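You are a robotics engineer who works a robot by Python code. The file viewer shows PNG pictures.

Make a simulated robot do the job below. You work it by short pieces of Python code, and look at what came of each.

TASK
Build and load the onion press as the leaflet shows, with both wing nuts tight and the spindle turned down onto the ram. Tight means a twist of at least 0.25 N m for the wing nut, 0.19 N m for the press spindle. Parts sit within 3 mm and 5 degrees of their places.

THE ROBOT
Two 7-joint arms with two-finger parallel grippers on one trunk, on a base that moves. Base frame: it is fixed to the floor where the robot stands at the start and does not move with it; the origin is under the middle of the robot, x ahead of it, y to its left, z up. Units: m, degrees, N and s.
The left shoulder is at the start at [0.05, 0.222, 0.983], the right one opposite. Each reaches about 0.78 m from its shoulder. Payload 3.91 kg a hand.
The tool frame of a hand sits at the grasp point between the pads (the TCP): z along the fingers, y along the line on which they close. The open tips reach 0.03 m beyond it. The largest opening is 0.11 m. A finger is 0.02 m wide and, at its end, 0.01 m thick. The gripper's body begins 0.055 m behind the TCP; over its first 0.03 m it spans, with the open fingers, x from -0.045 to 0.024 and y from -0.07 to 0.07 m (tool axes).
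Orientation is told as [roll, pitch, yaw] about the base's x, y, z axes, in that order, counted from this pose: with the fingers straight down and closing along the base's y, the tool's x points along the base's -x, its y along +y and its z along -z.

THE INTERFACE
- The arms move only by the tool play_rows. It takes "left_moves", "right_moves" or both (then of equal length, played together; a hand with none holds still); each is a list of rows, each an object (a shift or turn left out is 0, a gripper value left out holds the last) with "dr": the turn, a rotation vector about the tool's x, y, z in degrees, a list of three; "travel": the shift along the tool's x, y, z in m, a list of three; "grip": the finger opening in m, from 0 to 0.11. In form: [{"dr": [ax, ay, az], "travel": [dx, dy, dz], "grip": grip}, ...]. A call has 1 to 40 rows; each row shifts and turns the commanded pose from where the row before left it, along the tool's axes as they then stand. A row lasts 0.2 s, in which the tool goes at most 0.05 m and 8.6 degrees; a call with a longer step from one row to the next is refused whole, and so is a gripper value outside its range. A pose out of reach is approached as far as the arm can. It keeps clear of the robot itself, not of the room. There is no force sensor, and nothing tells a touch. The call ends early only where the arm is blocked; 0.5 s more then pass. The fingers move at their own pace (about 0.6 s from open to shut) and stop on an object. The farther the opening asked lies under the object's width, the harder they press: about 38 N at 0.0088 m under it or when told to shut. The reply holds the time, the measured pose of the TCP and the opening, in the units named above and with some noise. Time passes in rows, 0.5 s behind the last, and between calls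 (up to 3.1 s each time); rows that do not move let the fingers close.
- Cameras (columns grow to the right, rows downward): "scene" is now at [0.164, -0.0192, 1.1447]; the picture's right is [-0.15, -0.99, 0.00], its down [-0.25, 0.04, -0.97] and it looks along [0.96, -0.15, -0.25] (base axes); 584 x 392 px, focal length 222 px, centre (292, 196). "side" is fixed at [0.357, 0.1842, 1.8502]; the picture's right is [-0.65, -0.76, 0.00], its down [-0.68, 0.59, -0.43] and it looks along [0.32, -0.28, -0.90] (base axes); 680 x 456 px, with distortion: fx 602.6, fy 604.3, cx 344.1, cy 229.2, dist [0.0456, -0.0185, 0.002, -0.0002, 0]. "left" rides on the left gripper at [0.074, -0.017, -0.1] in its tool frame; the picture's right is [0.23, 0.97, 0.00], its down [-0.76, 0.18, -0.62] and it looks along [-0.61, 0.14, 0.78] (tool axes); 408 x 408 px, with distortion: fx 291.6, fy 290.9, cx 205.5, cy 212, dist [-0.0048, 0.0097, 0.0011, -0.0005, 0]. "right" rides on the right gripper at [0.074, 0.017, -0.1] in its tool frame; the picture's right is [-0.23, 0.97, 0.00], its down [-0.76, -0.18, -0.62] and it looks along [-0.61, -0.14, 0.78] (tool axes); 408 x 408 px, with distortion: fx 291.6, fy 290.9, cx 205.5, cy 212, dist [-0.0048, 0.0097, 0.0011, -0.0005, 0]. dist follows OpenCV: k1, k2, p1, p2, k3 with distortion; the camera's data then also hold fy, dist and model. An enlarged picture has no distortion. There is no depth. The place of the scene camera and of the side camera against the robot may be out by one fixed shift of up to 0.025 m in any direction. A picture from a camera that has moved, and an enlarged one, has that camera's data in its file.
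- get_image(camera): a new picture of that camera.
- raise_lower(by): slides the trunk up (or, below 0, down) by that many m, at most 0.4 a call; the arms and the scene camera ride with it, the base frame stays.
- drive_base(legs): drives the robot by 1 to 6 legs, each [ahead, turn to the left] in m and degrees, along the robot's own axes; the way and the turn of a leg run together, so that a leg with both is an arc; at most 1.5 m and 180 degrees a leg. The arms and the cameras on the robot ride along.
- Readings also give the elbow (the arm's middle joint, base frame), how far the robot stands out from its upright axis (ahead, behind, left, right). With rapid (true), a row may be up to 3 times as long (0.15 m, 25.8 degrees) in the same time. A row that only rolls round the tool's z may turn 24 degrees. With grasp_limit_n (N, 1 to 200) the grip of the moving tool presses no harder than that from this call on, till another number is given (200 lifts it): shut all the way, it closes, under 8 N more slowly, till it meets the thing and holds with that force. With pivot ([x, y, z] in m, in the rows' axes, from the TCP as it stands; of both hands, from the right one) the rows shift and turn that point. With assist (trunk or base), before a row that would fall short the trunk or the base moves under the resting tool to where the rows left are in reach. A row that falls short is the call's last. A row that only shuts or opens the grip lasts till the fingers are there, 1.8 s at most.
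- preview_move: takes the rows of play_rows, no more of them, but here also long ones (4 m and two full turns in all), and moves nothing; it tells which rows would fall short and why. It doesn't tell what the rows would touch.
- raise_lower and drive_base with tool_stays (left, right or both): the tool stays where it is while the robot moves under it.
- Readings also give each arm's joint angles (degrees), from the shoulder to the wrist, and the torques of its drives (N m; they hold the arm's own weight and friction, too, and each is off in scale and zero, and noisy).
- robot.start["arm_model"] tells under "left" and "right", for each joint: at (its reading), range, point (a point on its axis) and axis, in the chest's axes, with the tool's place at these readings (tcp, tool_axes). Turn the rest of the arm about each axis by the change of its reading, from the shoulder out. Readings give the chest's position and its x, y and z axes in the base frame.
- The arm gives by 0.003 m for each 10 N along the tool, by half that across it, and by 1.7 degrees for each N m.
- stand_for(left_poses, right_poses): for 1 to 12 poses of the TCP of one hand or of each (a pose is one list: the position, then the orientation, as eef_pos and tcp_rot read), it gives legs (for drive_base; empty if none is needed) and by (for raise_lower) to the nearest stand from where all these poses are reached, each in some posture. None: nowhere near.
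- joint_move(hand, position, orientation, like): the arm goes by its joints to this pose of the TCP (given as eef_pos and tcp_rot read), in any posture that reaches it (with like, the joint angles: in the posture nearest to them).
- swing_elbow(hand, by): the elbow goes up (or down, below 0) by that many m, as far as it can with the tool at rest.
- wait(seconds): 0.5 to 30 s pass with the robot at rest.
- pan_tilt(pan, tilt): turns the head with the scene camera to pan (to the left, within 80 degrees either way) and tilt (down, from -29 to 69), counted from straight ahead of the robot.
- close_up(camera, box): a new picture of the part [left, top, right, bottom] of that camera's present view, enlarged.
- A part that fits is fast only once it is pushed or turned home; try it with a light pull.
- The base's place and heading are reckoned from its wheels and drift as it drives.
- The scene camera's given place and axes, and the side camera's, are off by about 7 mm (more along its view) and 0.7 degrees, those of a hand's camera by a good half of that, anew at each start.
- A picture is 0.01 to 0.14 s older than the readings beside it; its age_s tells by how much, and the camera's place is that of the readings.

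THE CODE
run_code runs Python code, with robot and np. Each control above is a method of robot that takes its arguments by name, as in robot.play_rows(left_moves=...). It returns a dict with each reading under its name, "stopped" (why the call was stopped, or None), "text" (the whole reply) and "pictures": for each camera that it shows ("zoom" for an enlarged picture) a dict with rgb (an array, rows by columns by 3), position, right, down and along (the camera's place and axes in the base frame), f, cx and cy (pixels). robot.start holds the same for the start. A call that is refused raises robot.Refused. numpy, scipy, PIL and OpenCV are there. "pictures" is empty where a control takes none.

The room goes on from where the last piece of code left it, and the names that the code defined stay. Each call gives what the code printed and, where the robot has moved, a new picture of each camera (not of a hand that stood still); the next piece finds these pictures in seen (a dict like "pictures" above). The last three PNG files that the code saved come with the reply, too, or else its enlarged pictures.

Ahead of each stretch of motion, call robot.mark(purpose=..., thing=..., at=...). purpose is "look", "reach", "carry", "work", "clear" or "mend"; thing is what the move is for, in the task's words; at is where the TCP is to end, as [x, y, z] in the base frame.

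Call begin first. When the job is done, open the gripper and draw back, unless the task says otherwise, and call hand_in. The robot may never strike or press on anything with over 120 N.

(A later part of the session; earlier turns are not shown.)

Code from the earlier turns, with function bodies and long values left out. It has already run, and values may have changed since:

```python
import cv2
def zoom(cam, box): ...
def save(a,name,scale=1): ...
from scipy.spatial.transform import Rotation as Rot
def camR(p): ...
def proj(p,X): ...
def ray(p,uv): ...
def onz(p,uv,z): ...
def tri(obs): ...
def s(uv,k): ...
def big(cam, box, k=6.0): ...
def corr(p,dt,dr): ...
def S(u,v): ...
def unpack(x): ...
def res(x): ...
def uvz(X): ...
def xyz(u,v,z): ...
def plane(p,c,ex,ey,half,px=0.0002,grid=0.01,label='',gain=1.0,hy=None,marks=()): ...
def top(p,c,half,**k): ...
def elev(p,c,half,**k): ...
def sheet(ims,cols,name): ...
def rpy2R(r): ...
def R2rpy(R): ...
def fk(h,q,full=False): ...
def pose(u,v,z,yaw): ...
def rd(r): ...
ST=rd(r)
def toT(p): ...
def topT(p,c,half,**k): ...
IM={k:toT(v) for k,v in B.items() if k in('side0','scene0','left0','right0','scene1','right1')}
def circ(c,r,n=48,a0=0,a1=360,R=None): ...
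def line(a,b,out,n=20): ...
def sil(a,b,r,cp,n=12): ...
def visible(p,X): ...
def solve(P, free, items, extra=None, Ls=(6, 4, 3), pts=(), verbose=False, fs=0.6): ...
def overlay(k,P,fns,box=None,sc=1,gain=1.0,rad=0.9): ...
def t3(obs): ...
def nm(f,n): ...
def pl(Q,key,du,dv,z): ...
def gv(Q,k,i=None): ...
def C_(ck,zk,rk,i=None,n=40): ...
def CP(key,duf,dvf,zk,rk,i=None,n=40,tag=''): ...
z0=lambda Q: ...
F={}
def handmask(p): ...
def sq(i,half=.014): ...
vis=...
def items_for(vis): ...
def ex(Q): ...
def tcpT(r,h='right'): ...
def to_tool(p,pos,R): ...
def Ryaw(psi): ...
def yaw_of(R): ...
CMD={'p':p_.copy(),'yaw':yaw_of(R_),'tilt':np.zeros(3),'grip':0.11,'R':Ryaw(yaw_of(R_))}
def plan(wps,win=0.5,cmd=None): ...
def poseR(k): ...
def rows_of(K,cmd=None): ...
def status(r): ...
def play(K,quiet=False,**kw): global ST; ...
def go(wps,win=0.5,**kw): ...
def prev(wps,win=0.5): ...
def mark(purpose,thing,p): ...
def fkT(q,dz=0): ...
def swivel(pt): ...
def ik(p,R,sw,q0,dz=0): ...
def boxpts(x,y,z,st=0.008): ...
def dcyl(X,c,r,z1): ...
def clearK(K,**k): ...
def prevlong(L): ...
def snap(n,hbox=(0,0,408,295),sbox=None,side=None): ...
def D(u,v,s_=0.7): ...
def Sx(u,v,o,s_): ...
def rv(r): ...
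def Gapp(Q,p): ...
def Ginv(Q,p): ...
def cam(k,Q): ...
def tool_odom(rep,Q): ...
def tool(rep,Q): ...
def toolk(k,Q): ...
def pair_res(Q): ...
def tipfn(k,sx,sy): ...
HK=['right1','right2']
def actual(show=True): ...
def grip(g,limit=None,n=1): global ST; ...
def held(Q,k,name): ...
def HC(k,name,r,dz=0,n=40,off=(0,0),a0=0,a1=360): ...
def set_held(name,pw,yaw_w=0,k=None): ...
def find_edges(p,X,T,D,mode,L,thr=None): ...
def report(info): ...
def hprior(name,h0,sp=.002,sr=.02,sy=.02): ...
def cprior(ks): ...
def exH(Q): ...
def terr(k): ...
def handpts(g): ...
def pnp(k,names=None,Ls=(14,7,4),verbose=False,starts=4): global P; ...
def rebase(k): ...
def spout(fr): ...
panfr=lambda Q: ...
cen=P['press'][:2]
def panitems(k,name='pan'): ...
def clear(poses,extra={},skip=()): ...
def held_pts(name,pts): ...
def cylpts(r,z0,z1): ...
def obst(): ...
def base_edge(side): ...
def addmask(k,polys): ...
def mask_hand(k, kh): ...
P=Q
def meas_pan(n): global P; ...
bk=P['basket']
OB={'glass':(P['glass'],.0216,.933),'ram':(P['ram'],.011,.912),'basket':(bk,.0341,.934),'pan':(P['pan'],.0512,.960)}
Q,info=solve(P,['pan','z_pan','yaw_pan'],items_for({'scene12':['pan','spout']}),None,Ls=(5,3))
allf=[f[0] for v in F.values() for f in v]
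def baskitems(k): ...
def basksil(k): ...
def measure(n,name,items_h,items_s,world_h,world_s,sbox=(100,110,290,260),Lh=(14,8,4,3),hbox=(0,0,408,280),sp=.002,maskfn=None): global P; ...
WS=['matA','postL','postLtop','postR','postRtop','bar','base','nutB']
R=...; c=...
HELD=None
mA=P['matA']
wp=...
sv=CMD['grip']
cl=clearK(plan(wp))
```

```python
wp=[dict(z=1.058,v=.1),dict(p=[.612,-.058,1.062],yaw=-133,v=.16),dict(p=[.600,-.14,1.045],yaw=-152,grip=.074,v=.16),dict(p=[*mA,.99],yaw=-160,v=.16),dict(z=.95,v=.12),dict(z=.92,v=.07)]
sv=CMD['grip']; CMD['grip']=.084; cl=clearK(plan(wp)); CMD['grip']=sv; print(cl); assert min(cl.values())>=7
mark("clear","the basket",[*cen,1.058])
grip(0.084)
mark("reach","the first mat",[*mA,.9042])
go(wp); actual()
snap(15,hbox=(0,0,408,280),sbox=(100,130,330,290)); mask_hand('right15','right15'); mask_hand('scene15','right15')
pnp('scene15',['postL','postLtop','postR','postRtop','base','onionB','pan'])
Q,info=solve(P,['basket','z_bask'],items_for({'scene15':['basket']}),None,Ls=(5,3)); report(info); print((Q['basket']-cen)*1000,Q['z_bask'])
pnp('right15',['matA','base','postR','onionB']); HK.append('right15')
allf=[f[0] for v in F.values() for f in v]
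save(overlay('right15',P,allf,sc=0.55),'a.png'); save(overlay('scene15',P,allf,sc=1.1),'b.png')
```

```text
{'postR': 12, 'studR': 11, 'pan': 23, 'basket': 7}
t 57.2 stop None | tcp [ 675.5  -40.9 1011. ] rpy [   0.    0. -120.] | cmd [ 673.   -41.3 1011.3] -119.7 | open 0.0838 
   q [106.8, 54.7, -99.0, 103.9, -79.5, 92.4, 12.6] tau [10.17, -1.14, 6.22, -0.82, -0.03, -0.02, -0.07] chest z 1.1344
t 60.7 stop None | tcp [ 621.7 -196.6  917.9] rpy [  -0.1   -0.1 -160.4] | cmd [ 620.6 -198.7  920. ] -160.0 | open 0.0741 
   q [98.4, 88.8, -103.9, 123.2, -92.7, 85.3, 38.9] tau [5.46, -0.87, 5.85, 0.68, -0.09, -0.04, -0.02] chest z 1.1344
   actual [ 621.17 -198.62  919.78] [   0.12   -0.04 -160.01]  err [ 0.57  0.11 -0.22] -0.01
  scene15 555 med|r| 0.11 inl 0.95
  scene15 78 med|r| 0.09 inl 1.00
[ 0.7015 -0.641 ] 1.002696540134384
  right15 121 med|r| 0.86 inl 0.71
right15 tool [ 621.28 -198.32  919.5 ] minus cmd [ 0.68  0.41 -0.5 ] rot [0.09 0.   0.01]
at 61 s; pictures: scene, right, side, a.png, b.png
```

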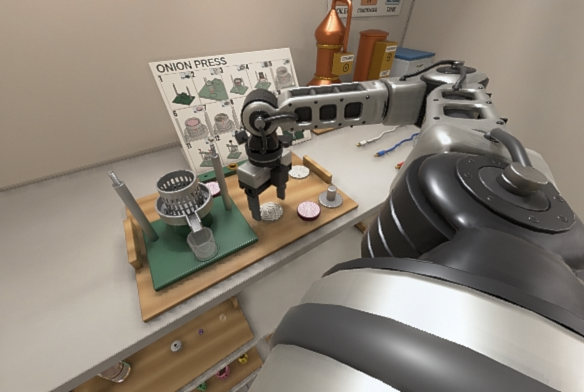

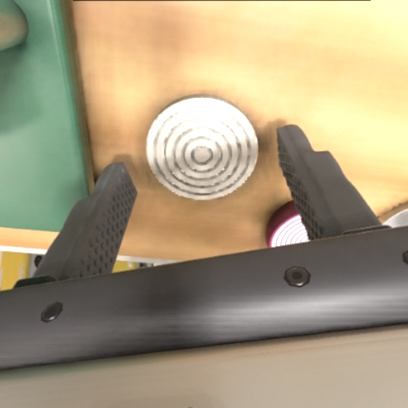

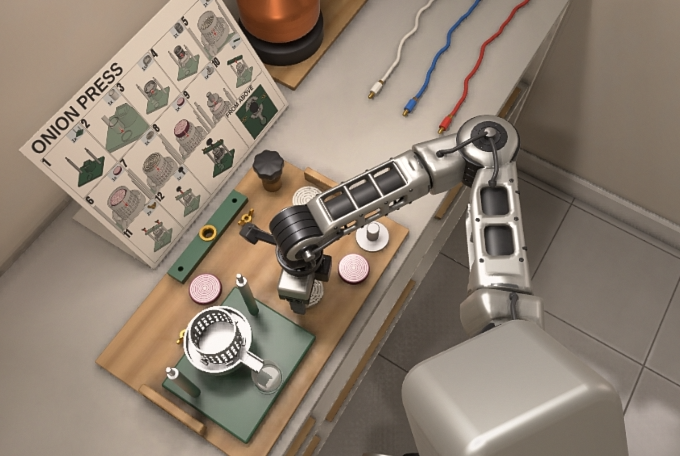

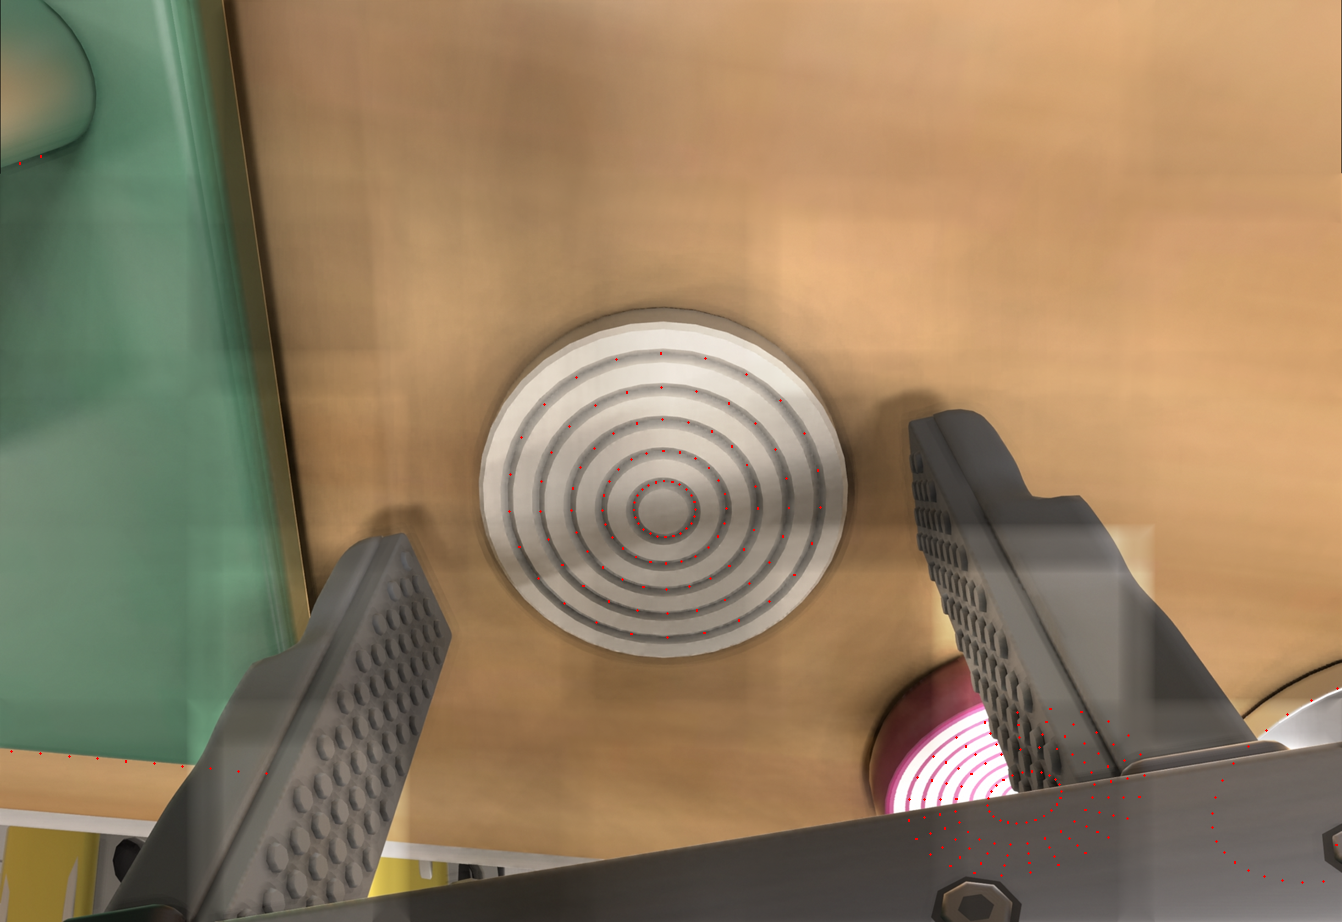

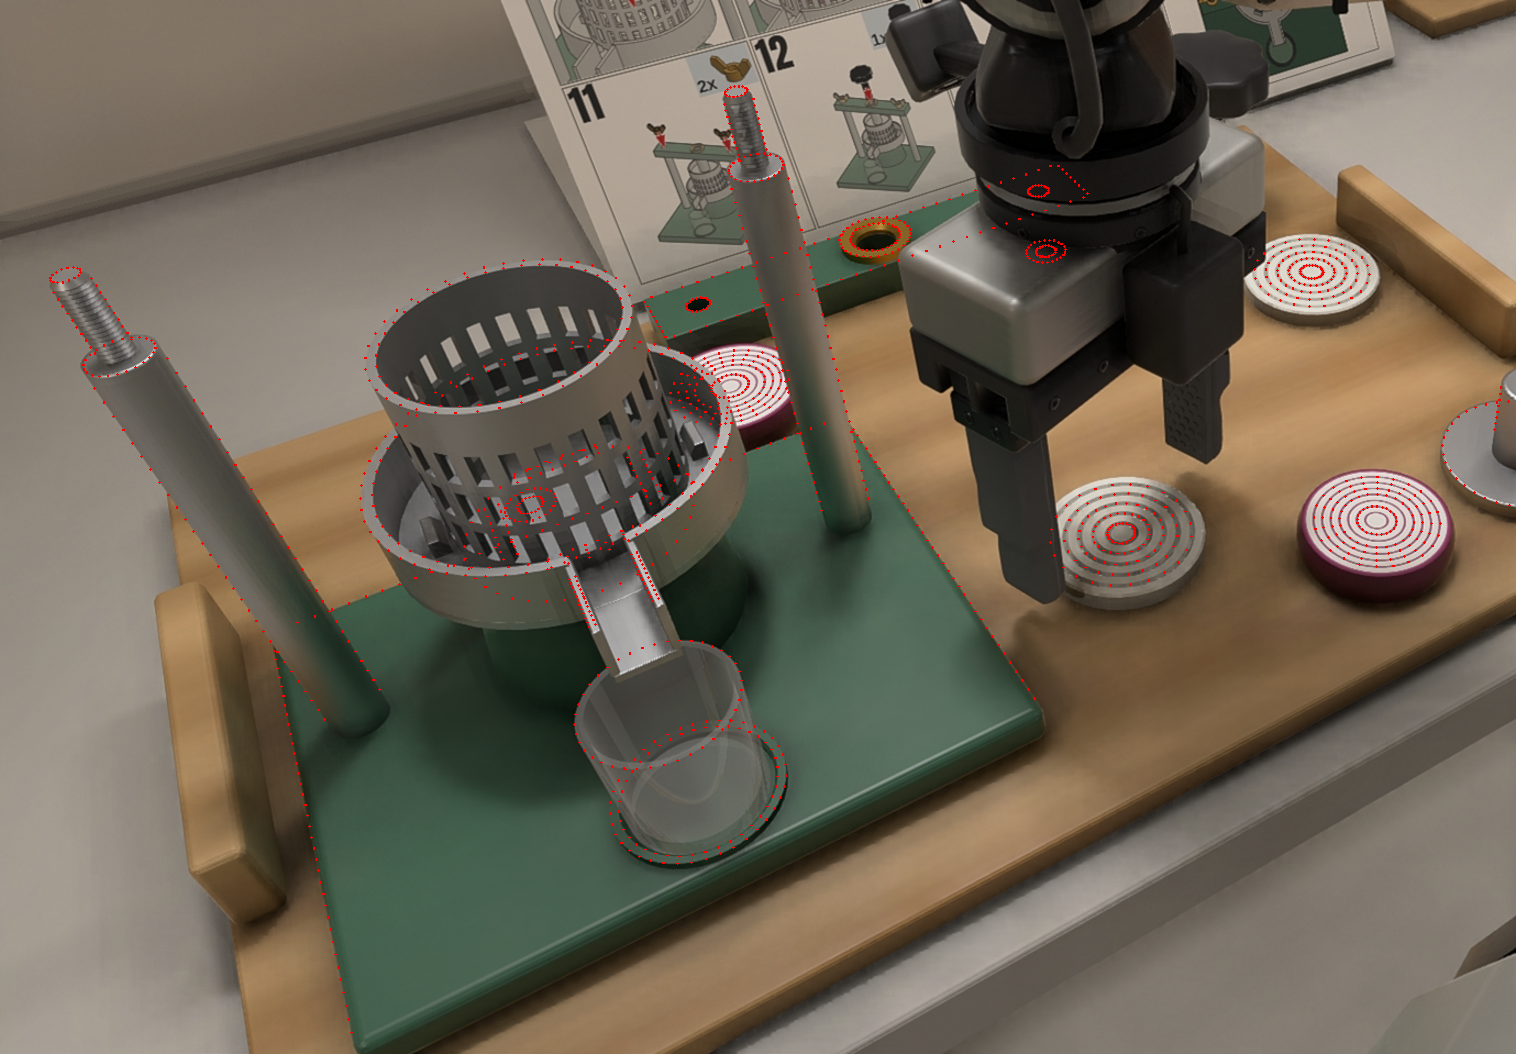

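```python
P['basket']=cen+[.0006,-.00065]; P['z_bask']=1.0028; OB['basket']=(P['basket'],.0341,P['z_bask']); bc=P['basket']
rebase('right15')
go([dict(p=[*mA,.912],v=.04),dict(z=.9042,v=.03)],win=.3)
grip(0.0,25); assert .055<ST['right_opening']<.061
P['h_mat']=np.array([0,0,.025,0,0,0]); HELD=held_pts('mat',cylpts(.0293,-.008,0))
mark("carry","the first mat",[*bc,1.034])
go([dict(d=[0,0,.03],v=.07)],win=.4); assert ST['right_opening']>.055
wp=[dict(z=1.0,v=.15),dict(p=[.598,-.14,1.05],v=.15),dict(p=[.612,-.058,1.062],v=.15),dict(p=[*bc,1.06],v=.13),dict(z=1.041,v=.04)]
cl=clearK(plan(wp)); print(cl); assert min(cl.values())>=4
go(wp); actual()
def matitems(k): return [(HC(k,'mat',P['r_mat'][i],n=36),'dark',.7) for i in range(5)]
def matedge(k): return [(HC(k,'mat',.0293,n=50),'-',.5)]
WS=['postL','postLtop','postR','postRtop','bar','base','nutB']
c,R=measure(16,'mat',matitems,matitems,['basket','pan','base','postL','postR','postLtop','postRtop','glass'],WS,Lh=(20,10,5,3))
print('mat - basket',(c-[*bc,P['z_bask']])*1000)
```

```text
t 61.9 stop None | tcp [ 621.3 -197.8  904.2] rpy [  -0.1    0.  -160.4] | cmd [ 620.6 -198.7  904.2] -160.0 | open 0.0741 
   q [96.6, 88.7, -105.1, 123.0, -94.4, 82.7, 39.0] tau [4.92, -1.4, 5.57, 0.6, -0.14, -0.04, 0.01] chest z 1.1344
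t 63.0 stop None | tcp [ 621.3 -197.8  904.1] rpy [  -0.1    0.  -160.4] | cmd [ 620.6 -198.7  904.2] -160.0 | open 0.0574 
   q [96.6, 88.7, -105.1, 123.0, -94.4, 82.7, 39.0] tau [5.28, -1.09, 5.74, 0.79, -0.1, 0.01, -0.03] chest z 1.1344
t 64.4 stop None | tcp [ 620.4 -196.5  934.4] rpy [  -0.2    0.  -160.4] | cmd [ 620.6 -198.7  934.2] -160.0 | open 0.0574 
   q [99.1, 89.2, -101.2, 123.7, -90.9, 88.2, 38.9] tau [5.79, -1.88, 6.12, 0.05, 0.0, 0.08, -0.02] chest z 1.1344
{'postL': 26, 'studL': 30, 'postR': 25, 'studR': 26, 'basket': 8, 'held-postR': 32, 'held-studR': 36, 'held-basket': 5}
t 67.7 stop None | tcp [ 673.9  -40.1 1041.4] rpy [  -0.1    0.  -160.4] | cmd [ 673.   -41.6 1041. ] -160.0 | open 0.0574 
   q [105.6, 54.4, -92.1, 102.5, -78.7, 98.2, 53.2] tau [10.37, -1.19, 6.36, -0.76, -0.15, -0.08, -0.03] chest z 1.1355
   actual [ 672.49  -41.87 1041.77] [  -0.      0.1  -159.99]  err [-0.51 -0.23  0.77] 0.0
  scene16 502 med|r| 0.18 inl 0.96
  right16 176 med|r| 0.70 inl 0.85
in hand [ -0.6288   0.1142  25.4874   4.1246 -31.5112  -0.0026]
  right16 321 med|r| 0.43 inl 0.83
right16 tool [ 672.7   -41.55 1041.32] minus cmd [-0.31  0.09  0.32] rot [-0.16 -0.2  -0.06]
  right16 312 med|r| 0.42 inl 0.87
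  scene16 121 med|r| 2.21 inl 0.31
mat at [ 672.04  -41.84 1015.97] (hand cam only [ 672.04  -41.84 1015.83] ) [   0.07   -2.01 -160.05]
right16 tool [ 672.7   -41.55 1041.46] minus cmd [-0.3   0.09  0.46] rot [-0.17 -0.2  -0.06]
mat - basket [-0.9659 -0.1905 13.1713]
at 68 s; pictures: scene, right, side, a.png, b.png
```

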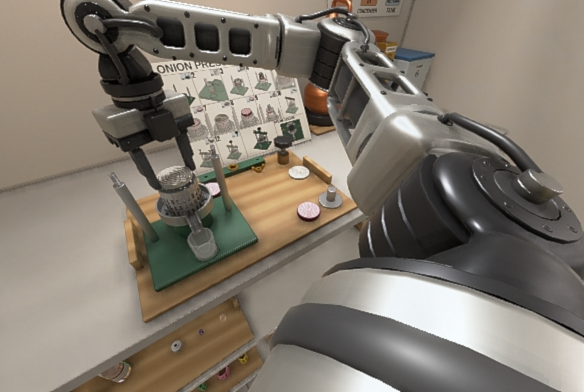

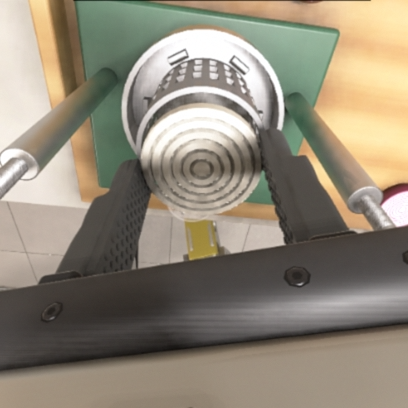

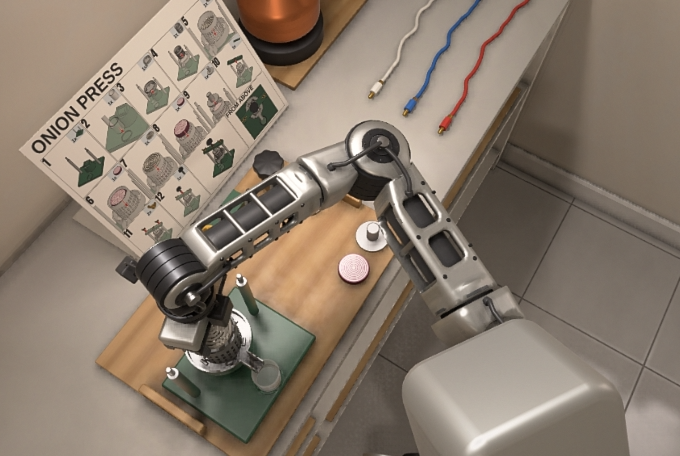

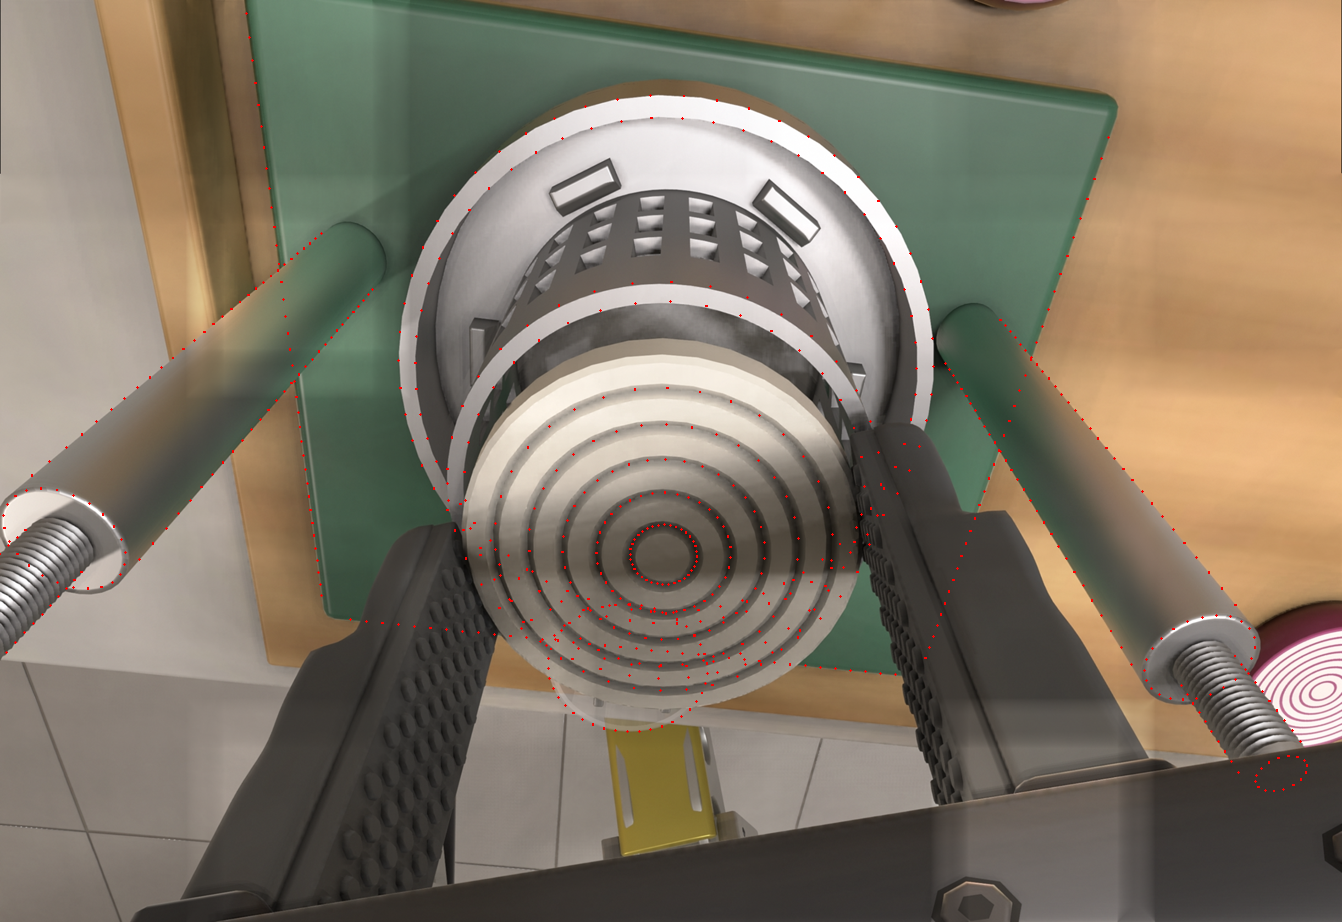

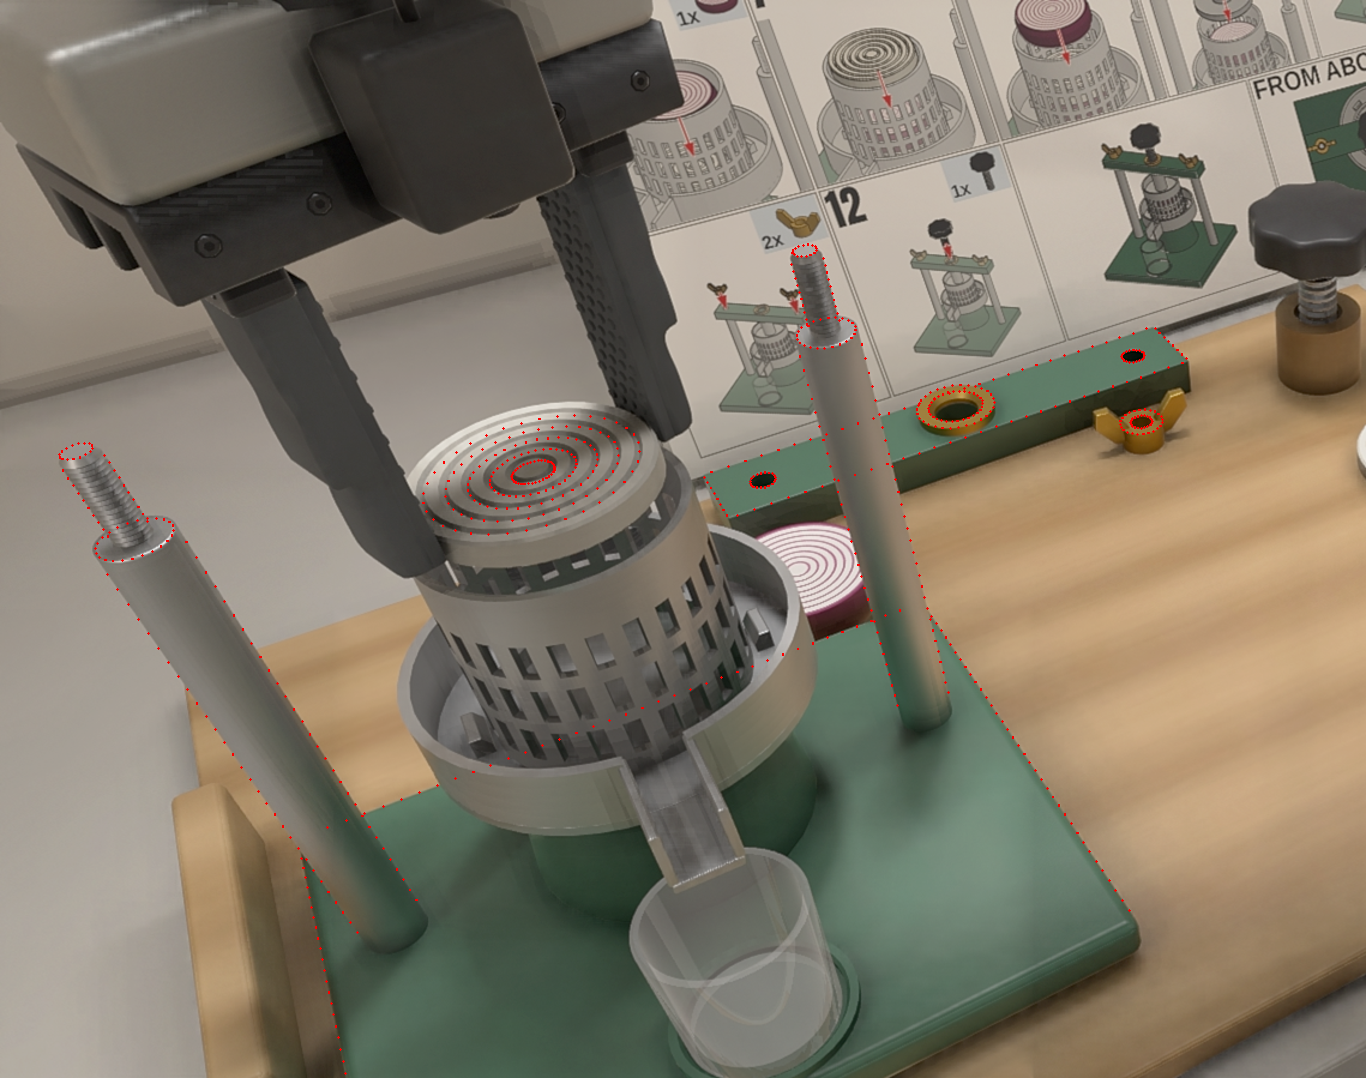

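```python
def refit(n,name,items_h,items_s,h0,sr=.01,Ls=(8,5,3)):
    global P
    k='right%d'%n; ks_='scene%d'%n; m=IM[k]['mask']; mask_hand(k,k); P['h_'+name]=np.array(h0,float)
    P,info=solve(P,['h_'+name],[(k,f,m_,w) for f,m_,w in items_h(k)]+[(ks_,f,m_,w) for f,m_,w in items_s(k)],hprior(name,np.array(h0,float),.002,sr),Ls=Ls); report(info); IM[k]['mask']=m
    c,R=held(P,k,name); print('in hand',P['h_'+name]*1000,'at',c*1000,Rot.from_matrix(R).as_euler('xyz',degrees=True).round(2)); return c,R
c,R=refit(16,'mat',matitems,matitems,[-.0002,0,.025,0,0,0],Ls=(5,4,3))
d=np.r_[bc-c[:2],0]; print(d*1000); assert np.linalg.norm(d)<.002
rebase('right16')
go([dict(d=d+[0,0,-.003],v=.02),dict(z=1.0342,v=.015)],win=.3); actual()
mark("clear","the first mat",[*bc,1.06])
grip(0.072)
snap(17,hbox=(100,40,310,260),sbox=(130,150,227,235))
save(IM['right17']['rgb'],'a.png',.8); save(IM['scene17']['rgb'],'b.png',1.5)
```

```text
right16 172 med|r| 0.89 inl 0.69
  scene16 175 med|r| 0.46 inl 0.89
in hand [-0.1495  0.3091 24.4736 -0.3105 -2.9722 -0.0037] at [ 672.5597  -41.8564 1016.9828] [  -0.19   -0.37 -160.05]
[0.4445 0.2118 0.    ]
t 68.8 stop None | tcp [ 674.6  -40.2 1033.4] rpy [  -0.1    0.  -160.4] | cmd [ 673.1  -41.3 1034.2] -160.1 | open 0.0574 
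   q [104.7, 54.6, -92.5, 102.9, -79.4, 97.3, 53.2] tau [10.45, -0.89, 6.33, -0.53, -0.1, -0.03, -0.01] chest z 1.1355
   actual [ 672.18  -40.82 1033.35] [  -0.04    0.05 -160.  ]  err [-0.96  0.52 -0.85] 0.05
t 69.4 stop None | tcp [ 674.6  -40.2 1033.4] rpy [  -0.1    0.  -160.4] | cmd [ 673.1  -41.3 1034.2] -160.1 | open 0.0725 
   q [104.7, 54.6, -92.4, 102.9, -79.5, 97.3, 53.2] tau [10.49, -1.37, 6.39, -0.67, -0.06, 0.02, -0.04] chest z 1.1355
at 69 s; pictures: scene, right, side, a.png, b.png
```

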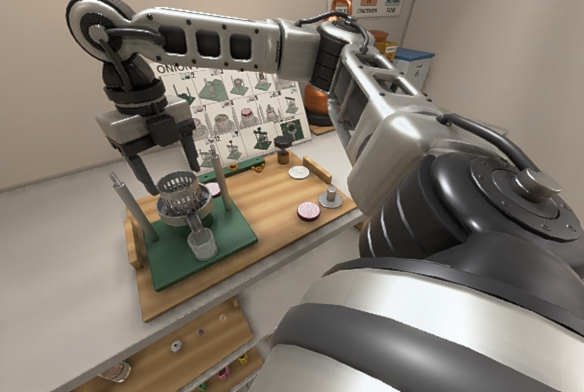

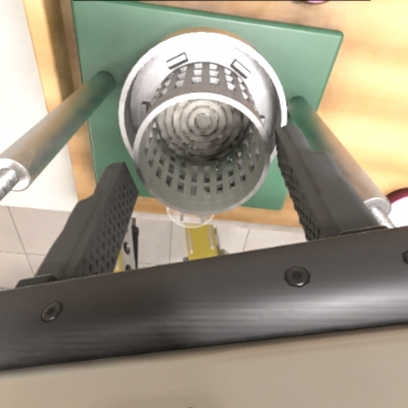

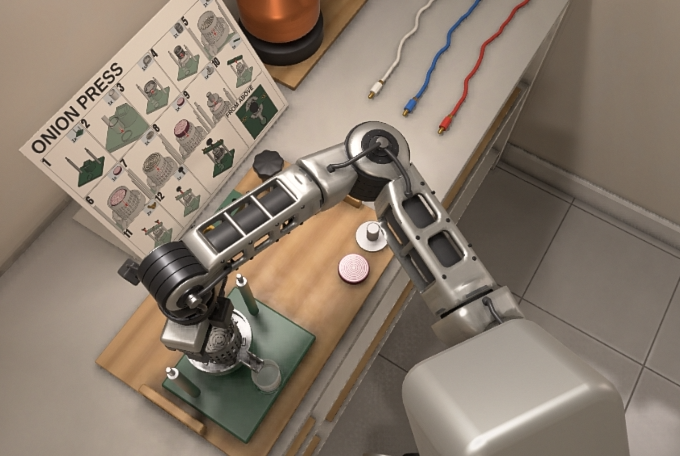

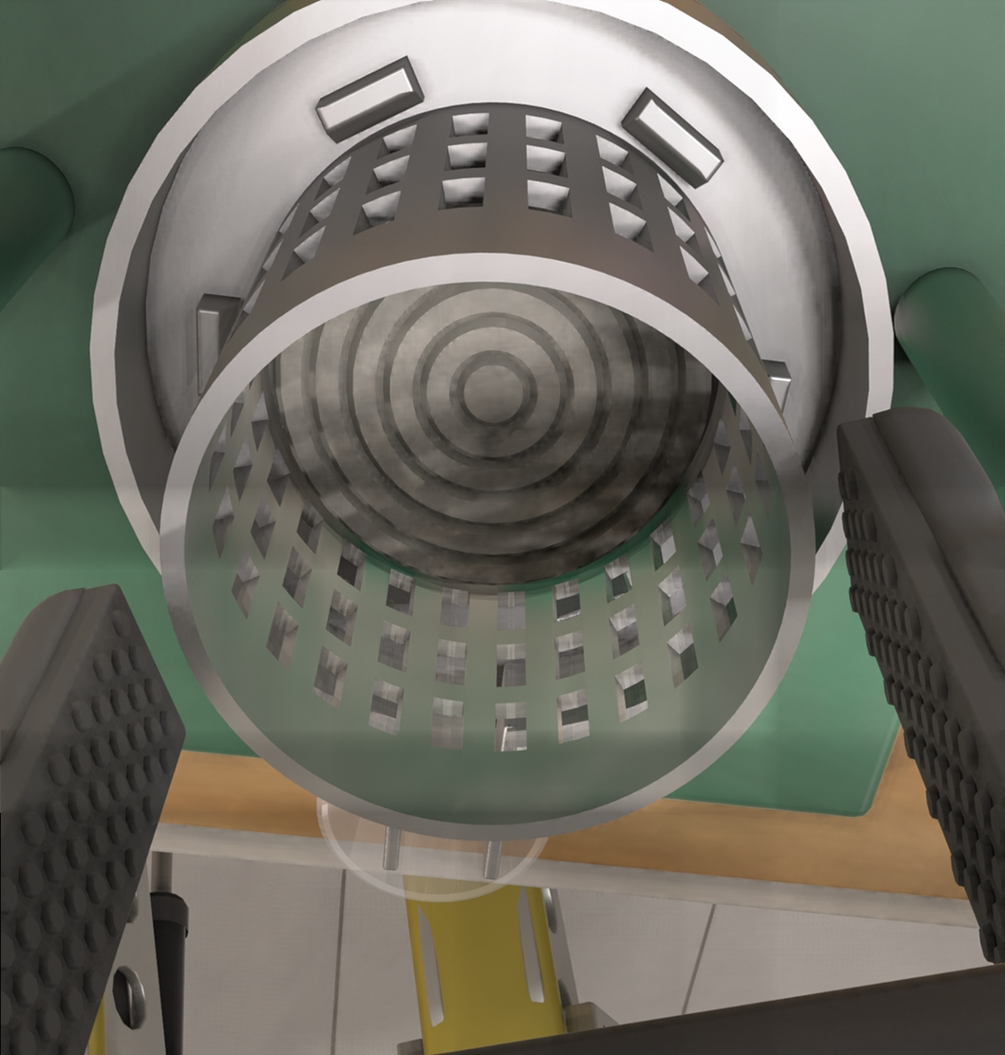

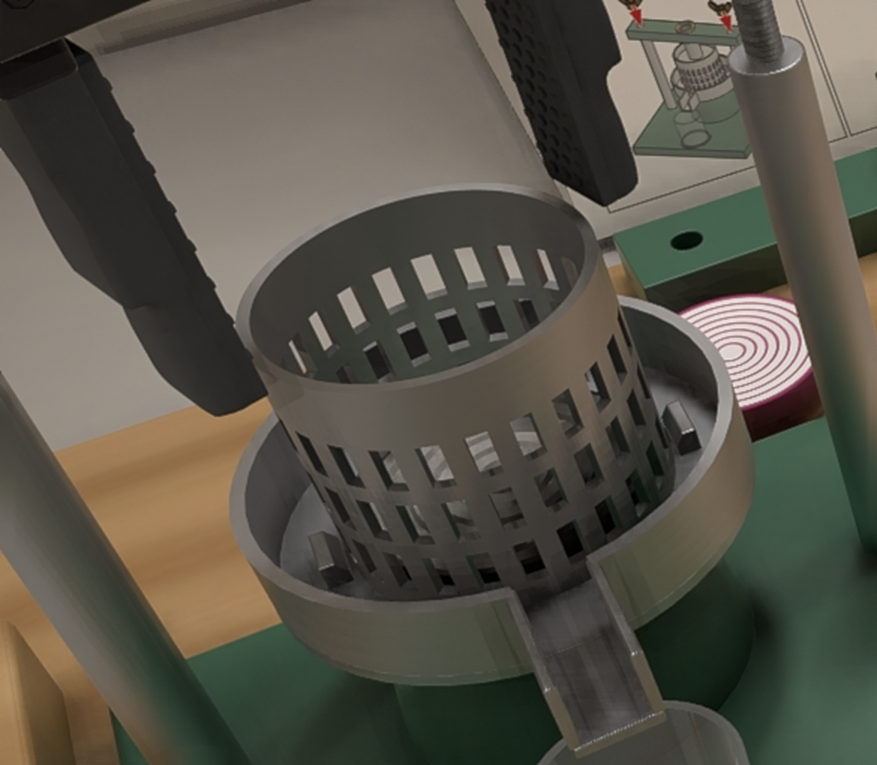

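```python
def disc_fit(k,radii,c0,Ls=(12,8,5,3),others=()):
    global P
    P['disc']=np.r_[c0,0,0]; d0=P['disc'].copy(); p=cam(k,P)
    m=IM[k].get('mask'); 
    for kk in (k,)+tuple(others):
        pp=cam(kk,P); mm=np.ones(pp['rgb'].shape[:2],np.uint8); cv2.fillConvexPoly(mm,cv2.convexHull(proj(pp,circ([*P['basket'],P['z_bask']],.030,60)[0]).astype(np.int32)),0); IM[kk]['mask_old']=IM[kk].get('mask'); IM[kk]['mask']=mm
    fns=[nm(lambda Q,cp,r=r:circ(Q['disc'][:3],r,48,R=rv([*Q['disc'][3:],0])),'disc') for r in radii]
    best=None
    for du,dv in[(0,0),(1.5,0),(-1.5,0),(0,1.5),(0,-1.5)]:
        Q=dict(P); Q['disc']=d0+[du/1e3,dv/1e3,0,0,0]
        Q,info=solve(Q,['disc'],[(kk,f,'dark',.7) for f in fns for kk in (k,)+tuple(others)],lambda Q:[(Q['disc']-d0)[:2]/.004,(Q['disc']-d0)[2:3]/.001,Q['disc'][3:]/.03],Ls=Ls); n_=(abs(np.concatenate(info['r']))<1.2).sum()
        if best is None or n_>best[0]: best=(n_,Q,info)
    P=best[1]; report(best[2]); print('disc - press centre',np.round((P['disc'][:3]-[*cen,0])*1000,2),'tilt deg',np.degrees(P['disc'][3:]).round(2))
    for kk in (k,)+tuple(others):
        if IM[kk]['mask_old'] is None: IM[kk].pop('mask')
        else: IM[kk]['mask']=IM[kk]['mask_old']
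    return fns
mask_hand('right17','right17'); pnp('right17',['basket','pan','base','glass','postL','postR'])
fns=disc_fit('right17',P['r_mat'][:5],[*bc,.948]); save(overlay('right17',P,fns,sc=.7),'a.png')
HELD=None; oA=P['onionA']; OB.update(nutA=(P['nutA'],.02,.891))
wp=[dict(z=1.05,v=.08),dict(p=[.74,-.045,1.052],yaw=-172,grip=.07,v=.15),dict(p=[oA[0]+.003,oA[1],1.02],yaw=-180,v=.15),dict(p=[*oA,.95],v=.13),dict(z=.9055,v=.06)]
print(clearK(plan(wp)))
```

```text
right17 193 med|r| 0.62 inl 0.81
right17 tool [ 673.23  -41.56 1033.24] minus cmd [ 0.08 -0.22 -0.96] rot [-0.24 -0.21  0.  ]
  right17 163 med|r| 0.66 inl 0.75
disc - press centre [  0.21  -0.98 946.97] tilt deg [2.17 0.72]
{'postL': 19, 'studL': 23, 'postR': 19, 'studR': 23, 'ped': 34, 'pan': 7, 'basket': 3, 'nutA': 13}
at 69 s; pictures: a.png
```

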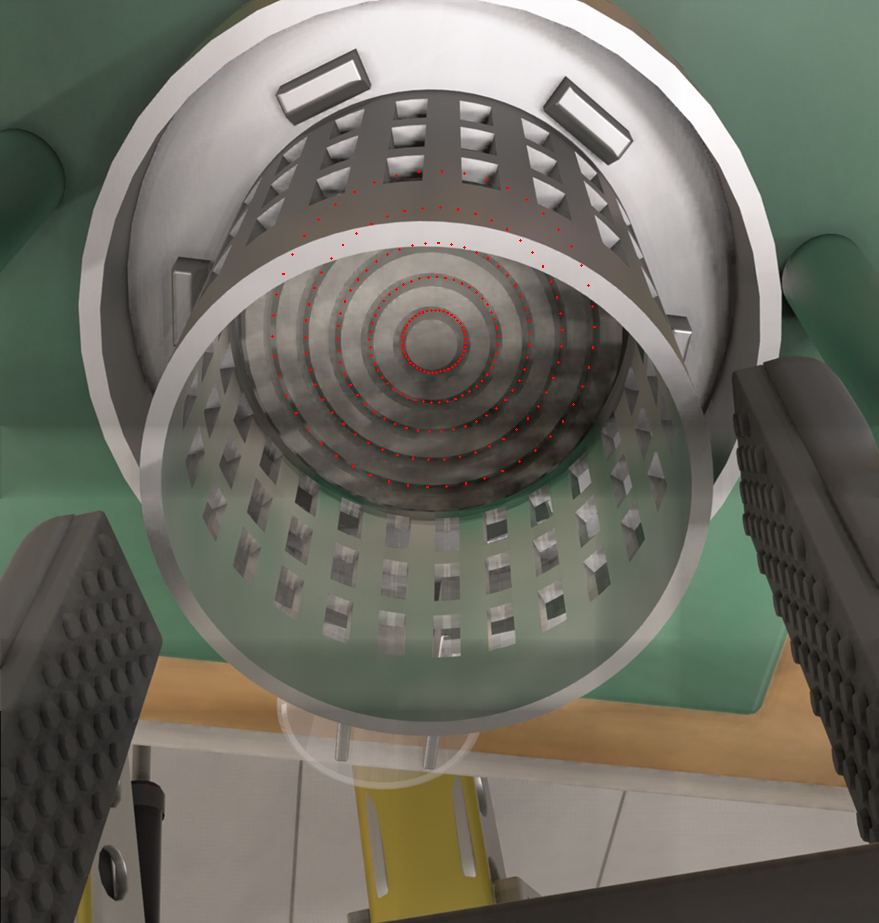

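```python
CMD['p'][2]-=.0005
mark("reach","the first onion slice",[*oA,.9055])
go(wp); actual()
grip(0.0,22); assert .050<ST['right_opening']<.058
P['h_onion']=np.array([0,0,.020,0,0,0]); HELD=held_pts('onion',cylpts(.0275,-.0145,0))
mark("carry","the first onion slice",[*bc,1.034])
go([dict(d=[0,0,.03],v=.07)],win=.4); assert ST['right_opening']>.05
wp=[dict(p=[oA[0]+.004,oA[1],1.03],v=.15),dict(p=[.745,-.05,1.058],yaw=-172,v=.15),dict(p=[*bc,1.058],yaw=-160,v=.13),dict(z=1.043,v=.04)]
cl=clearK(plan(wp)); print(cl); assert min(cl.values())>=4
go(wp); actual()
def onitems(k): return [(HC(k,'onion',P['r_on'][i],n=36),'dark',.7) for i in (1,3,4,5,6)]
WH=['basket','pan','base','postL','postR','postLtop','postRtop','glass']
c,R=measure(18,'onion',onitems,onitems,WH,WS,Lh=(16,10,5,3))
print('onion - basket',(c-[*bc,P['z_bask']])*1000)
```

```text
t 72.7 stop None | tcp [ 768.2 -108.2  905.3] rpy [  0.   -0.1 179.8] | cmd [ 767.5 -108.6  905.5] -180.0 | open 0.0695 
   q [90.8, 56.8, -98.9, 83.3, -88.5, 82.0, 50.6] tau [11.55, -0.41, 6.33, -0.05, -0.09, -0.05, -0.06] chest z 1.136
   actual [ 767.61 -109.55  906.93] [  -0.03   -0.03 -179.86]  err [ 0.13 -0.91  1.43] 0.14
t 73.9 stop None | tcp [ 768.3 -108.3  905.2] rpy [  0.   -0.2 179.7] | cmd [ 767.5 -108.6  905.5] -180.0 | open 0.0543 
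   q [90.8, 56.7, -98.9, 83.3, -88.5, 82.0, 50.6] tau [11.75, -0.42, 6.41, -0.02, -0.05, 0.03, -0.04] chest z 1.136
t 75.3 stop None | tcp [ 768.8 -107.7  935.9] rpy [ -0.1  -0.2 179.7] | cmd [ 767.5 -108.6  935.5] -180.0 | open 0.0543 
   q [93.8, 57.2, -97.4, 83.8, -87.4, 86.1, 50.7] tau [12.09, -1.07, 6.56, -0.37, -0.02, 0.08, -0.05] chest z 1.136
{'postL': 28, 'studL': 31, 'postR': 27, 'studR': 30, 'pan': 33, 'basket': 10, 'nutA': 30, 'held-pan': 38, 'held-basket': 6, 'held-nutA': 38}
t 78.3 stop None | tcp [ 675.   -40.5 1042.5] rpy [  -0.1    0.1 -160.2] | cmd [ 673.   -41.6 1043. ] -160.0 | open 0.0543 
   q [105.0, 54.5, -91.0, 102.4, -79.0, 98.8, 52.9] tau [10.32, -1.41, 6.42, -0.58, -0.11, -0.01, 0.02] chest z 1.1356
   actual [ 673.24  -42.29 1044.75] [  -0.08    0.22 -159.88]  err [ 0.24 -0.65  1.75] 0.12
  scene18 501 med|r| 0.16 inl 0.96
  right18 180 med|r| 0.08 inl 1.00
in hand [-0.3203  0.0383 20.0193  1.7903  4.1773 -0.    ]
  right18 329 med|r| 0.48 inl 0.85
right18 tool [ 673.6   -42.44 1043.84] minus cmd [ 0.6  -0.8   0.84] rot [-0.2  -0.05  0.15]
  right18 322 med|r| 0.48 inl 0.84
  scene18 177 med|r| 0.04 inl 1.00
onion at [ 673.27  -42.53 1023.74] (hand cam only [ 673.27  -42.53 1023.82] ) [  -0.09    0.19 -159.85]
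right18 tool [ 673.59  -42.44 1043.76] minus cmd [ 0.59 -0.79  0.76] rot [-0.2  -0.05  0.15]
onion - basket [ 0.2623 -0.8819 20.9448]
at 78 s; pictures: scene, right, side, a.png, b.png
```

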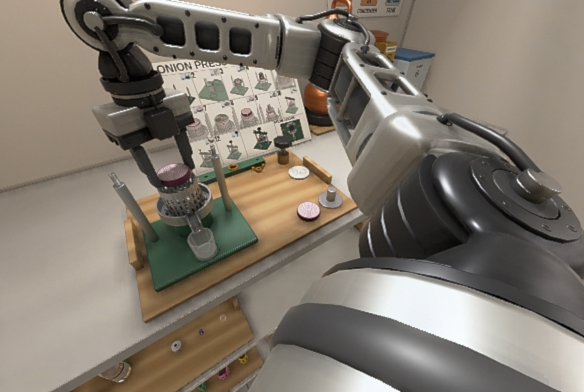

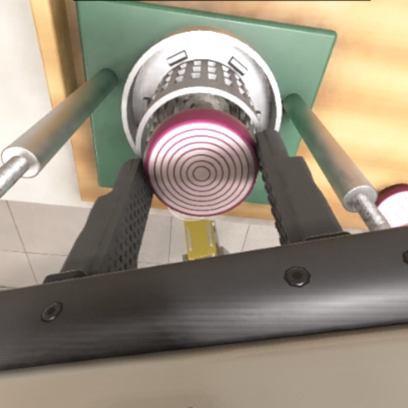

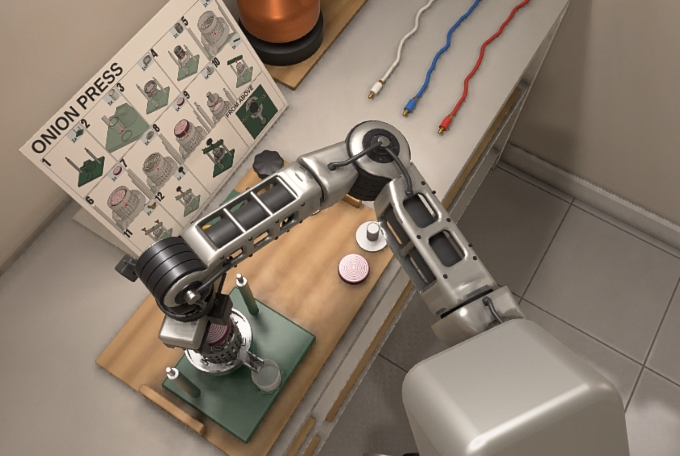

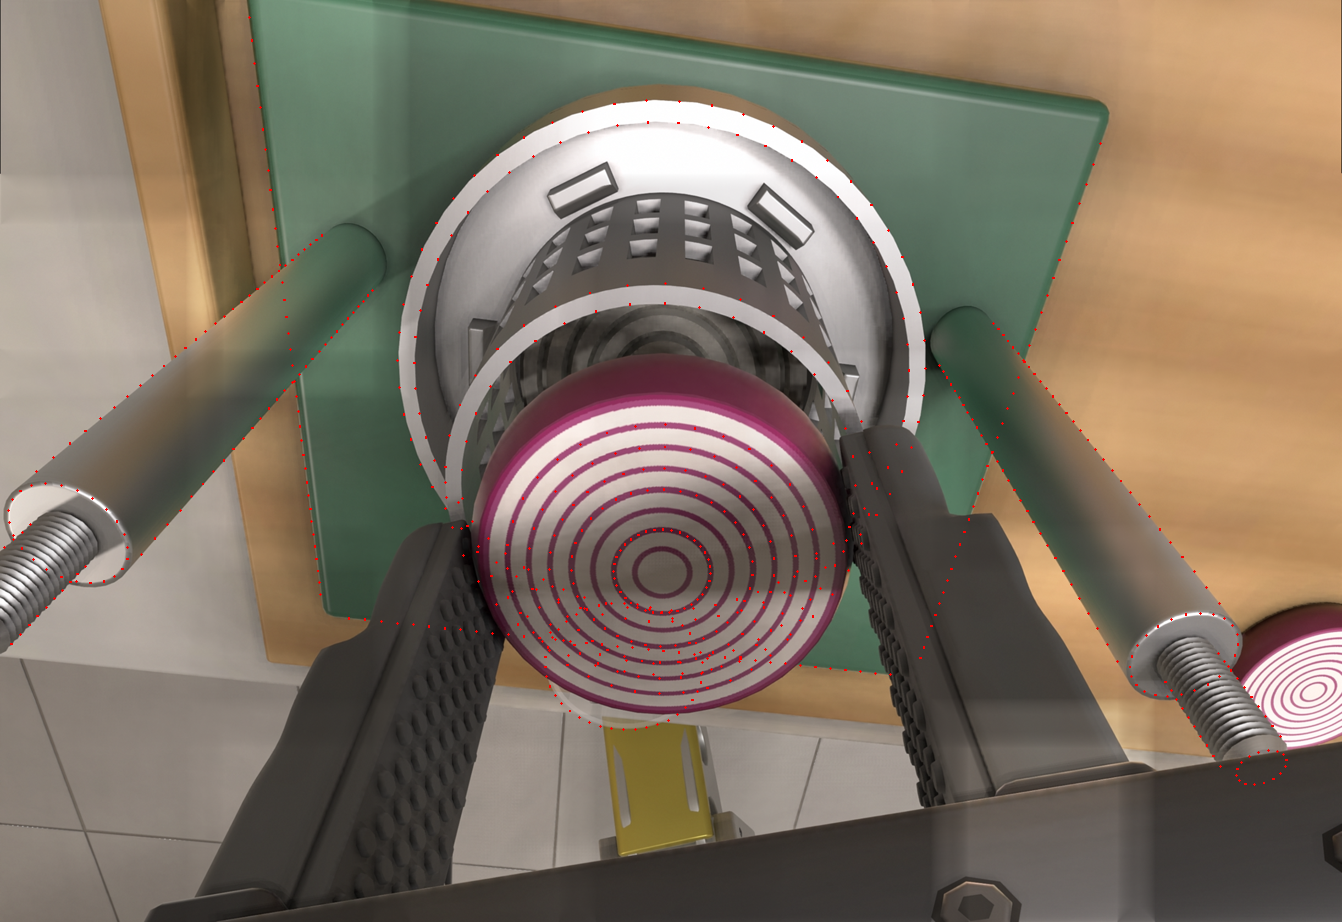

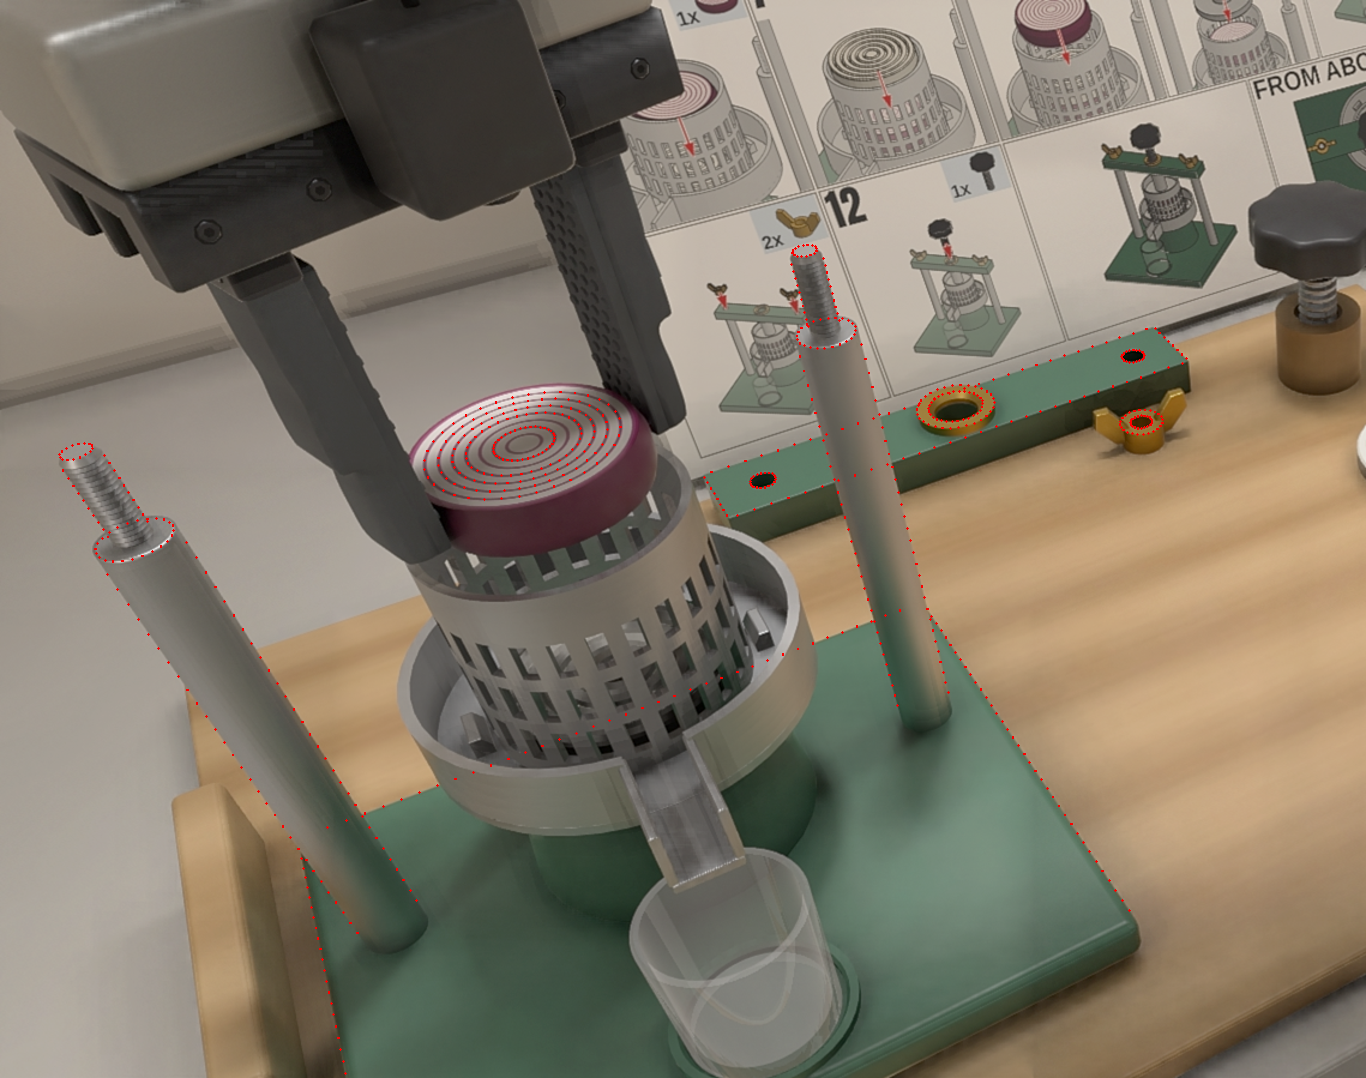

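```python
aim=cen+[.0002,-.0002]
rebase('right18')
go([dict(d=np.r_[aim-c[:2],-.004],v=.02),dict(z=1.0345,v=.018)],win=.3); actual()
mark("clear","the first onion slice",[*bc,1.06])
grip(0.072)
snap(19,hbox=(100,40,310,260))
mask_hand('right19','right19'); pnp('right19',['basket','pan','base','glass','postL','postR'])
fns=disc_fit('right19',P['r_on'][[0,1,3,4,5,6]],[*bc,.9625]); save(overlay('right19',P,fns,sc=.7),'a.png')
a=t3([('side0',S(1288,193)),('scene1',(1268,150))]); print(a)
a=t3([('side0',S(1612,368)),('scene1',(1423,267))]); print(a)
sheet([topT(cam('side0',P),np.array([.72,-.35,z]),.11,px=.0003,hy=.11,label=str(z)) for z in(.8712,.901)],2,'b.png')
```

```text
t 79.5 stop None | tcp [ 674.8  -39.1 1034.1] rpy [  -0.1    0.1 -160.3] | cmd [ 672.9  -41.1 1034.5] -159.9 | open 0.0543 
   q [103.9, 54.5, -91.4, 102.9, -79.8, 97.7, 53.2] tau [10.75, -1.41, 6.42, -0.85, -0.11, -0.05, -0.06] chest z 1.1356
   actual [ 671.7   -41.03 1033.58] [  -0.03    0.1  -159.77]  err [-1.23  0.08 -0.92] 0.08
t 80.1 stop None | tcp [ 674.8  -39.  1034.1] rpy [  -0.1    0.1 -160.2] | cmd [ 672.9  -41.1 1034.5] -159.9 | open 0.0724 
   q [103.9, 54.5, -91.4, 102.9, -79.8, 97.7, 53.2] tau [10.56, -1.43, 6.27, -0.73, -0.06, 0.02, -0.03] chest z 1.1356
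  right19 193 med|r| 0.66 inl 0.70
right19 tool [ 673.47  -41.12 1033.52] minus cmd [ 0.54 -0.01 -0.98] rot [-0.3  -0.17 -0.02]
  right19 102 med|r| 1.05 inl 0.72
disc - press centre [ -0.08   0.4  962.68] tilt deg [-0.97 -0.51]
(array([ 0.7442, -0.3943,  0.8987]), [0.0005, 0.0005])
(array([ 0.6268, -0.3934,  0.8999]), [0.0002, 0.0002])
at 80 s; pictures: scene, right, side, a.png, b.png
```

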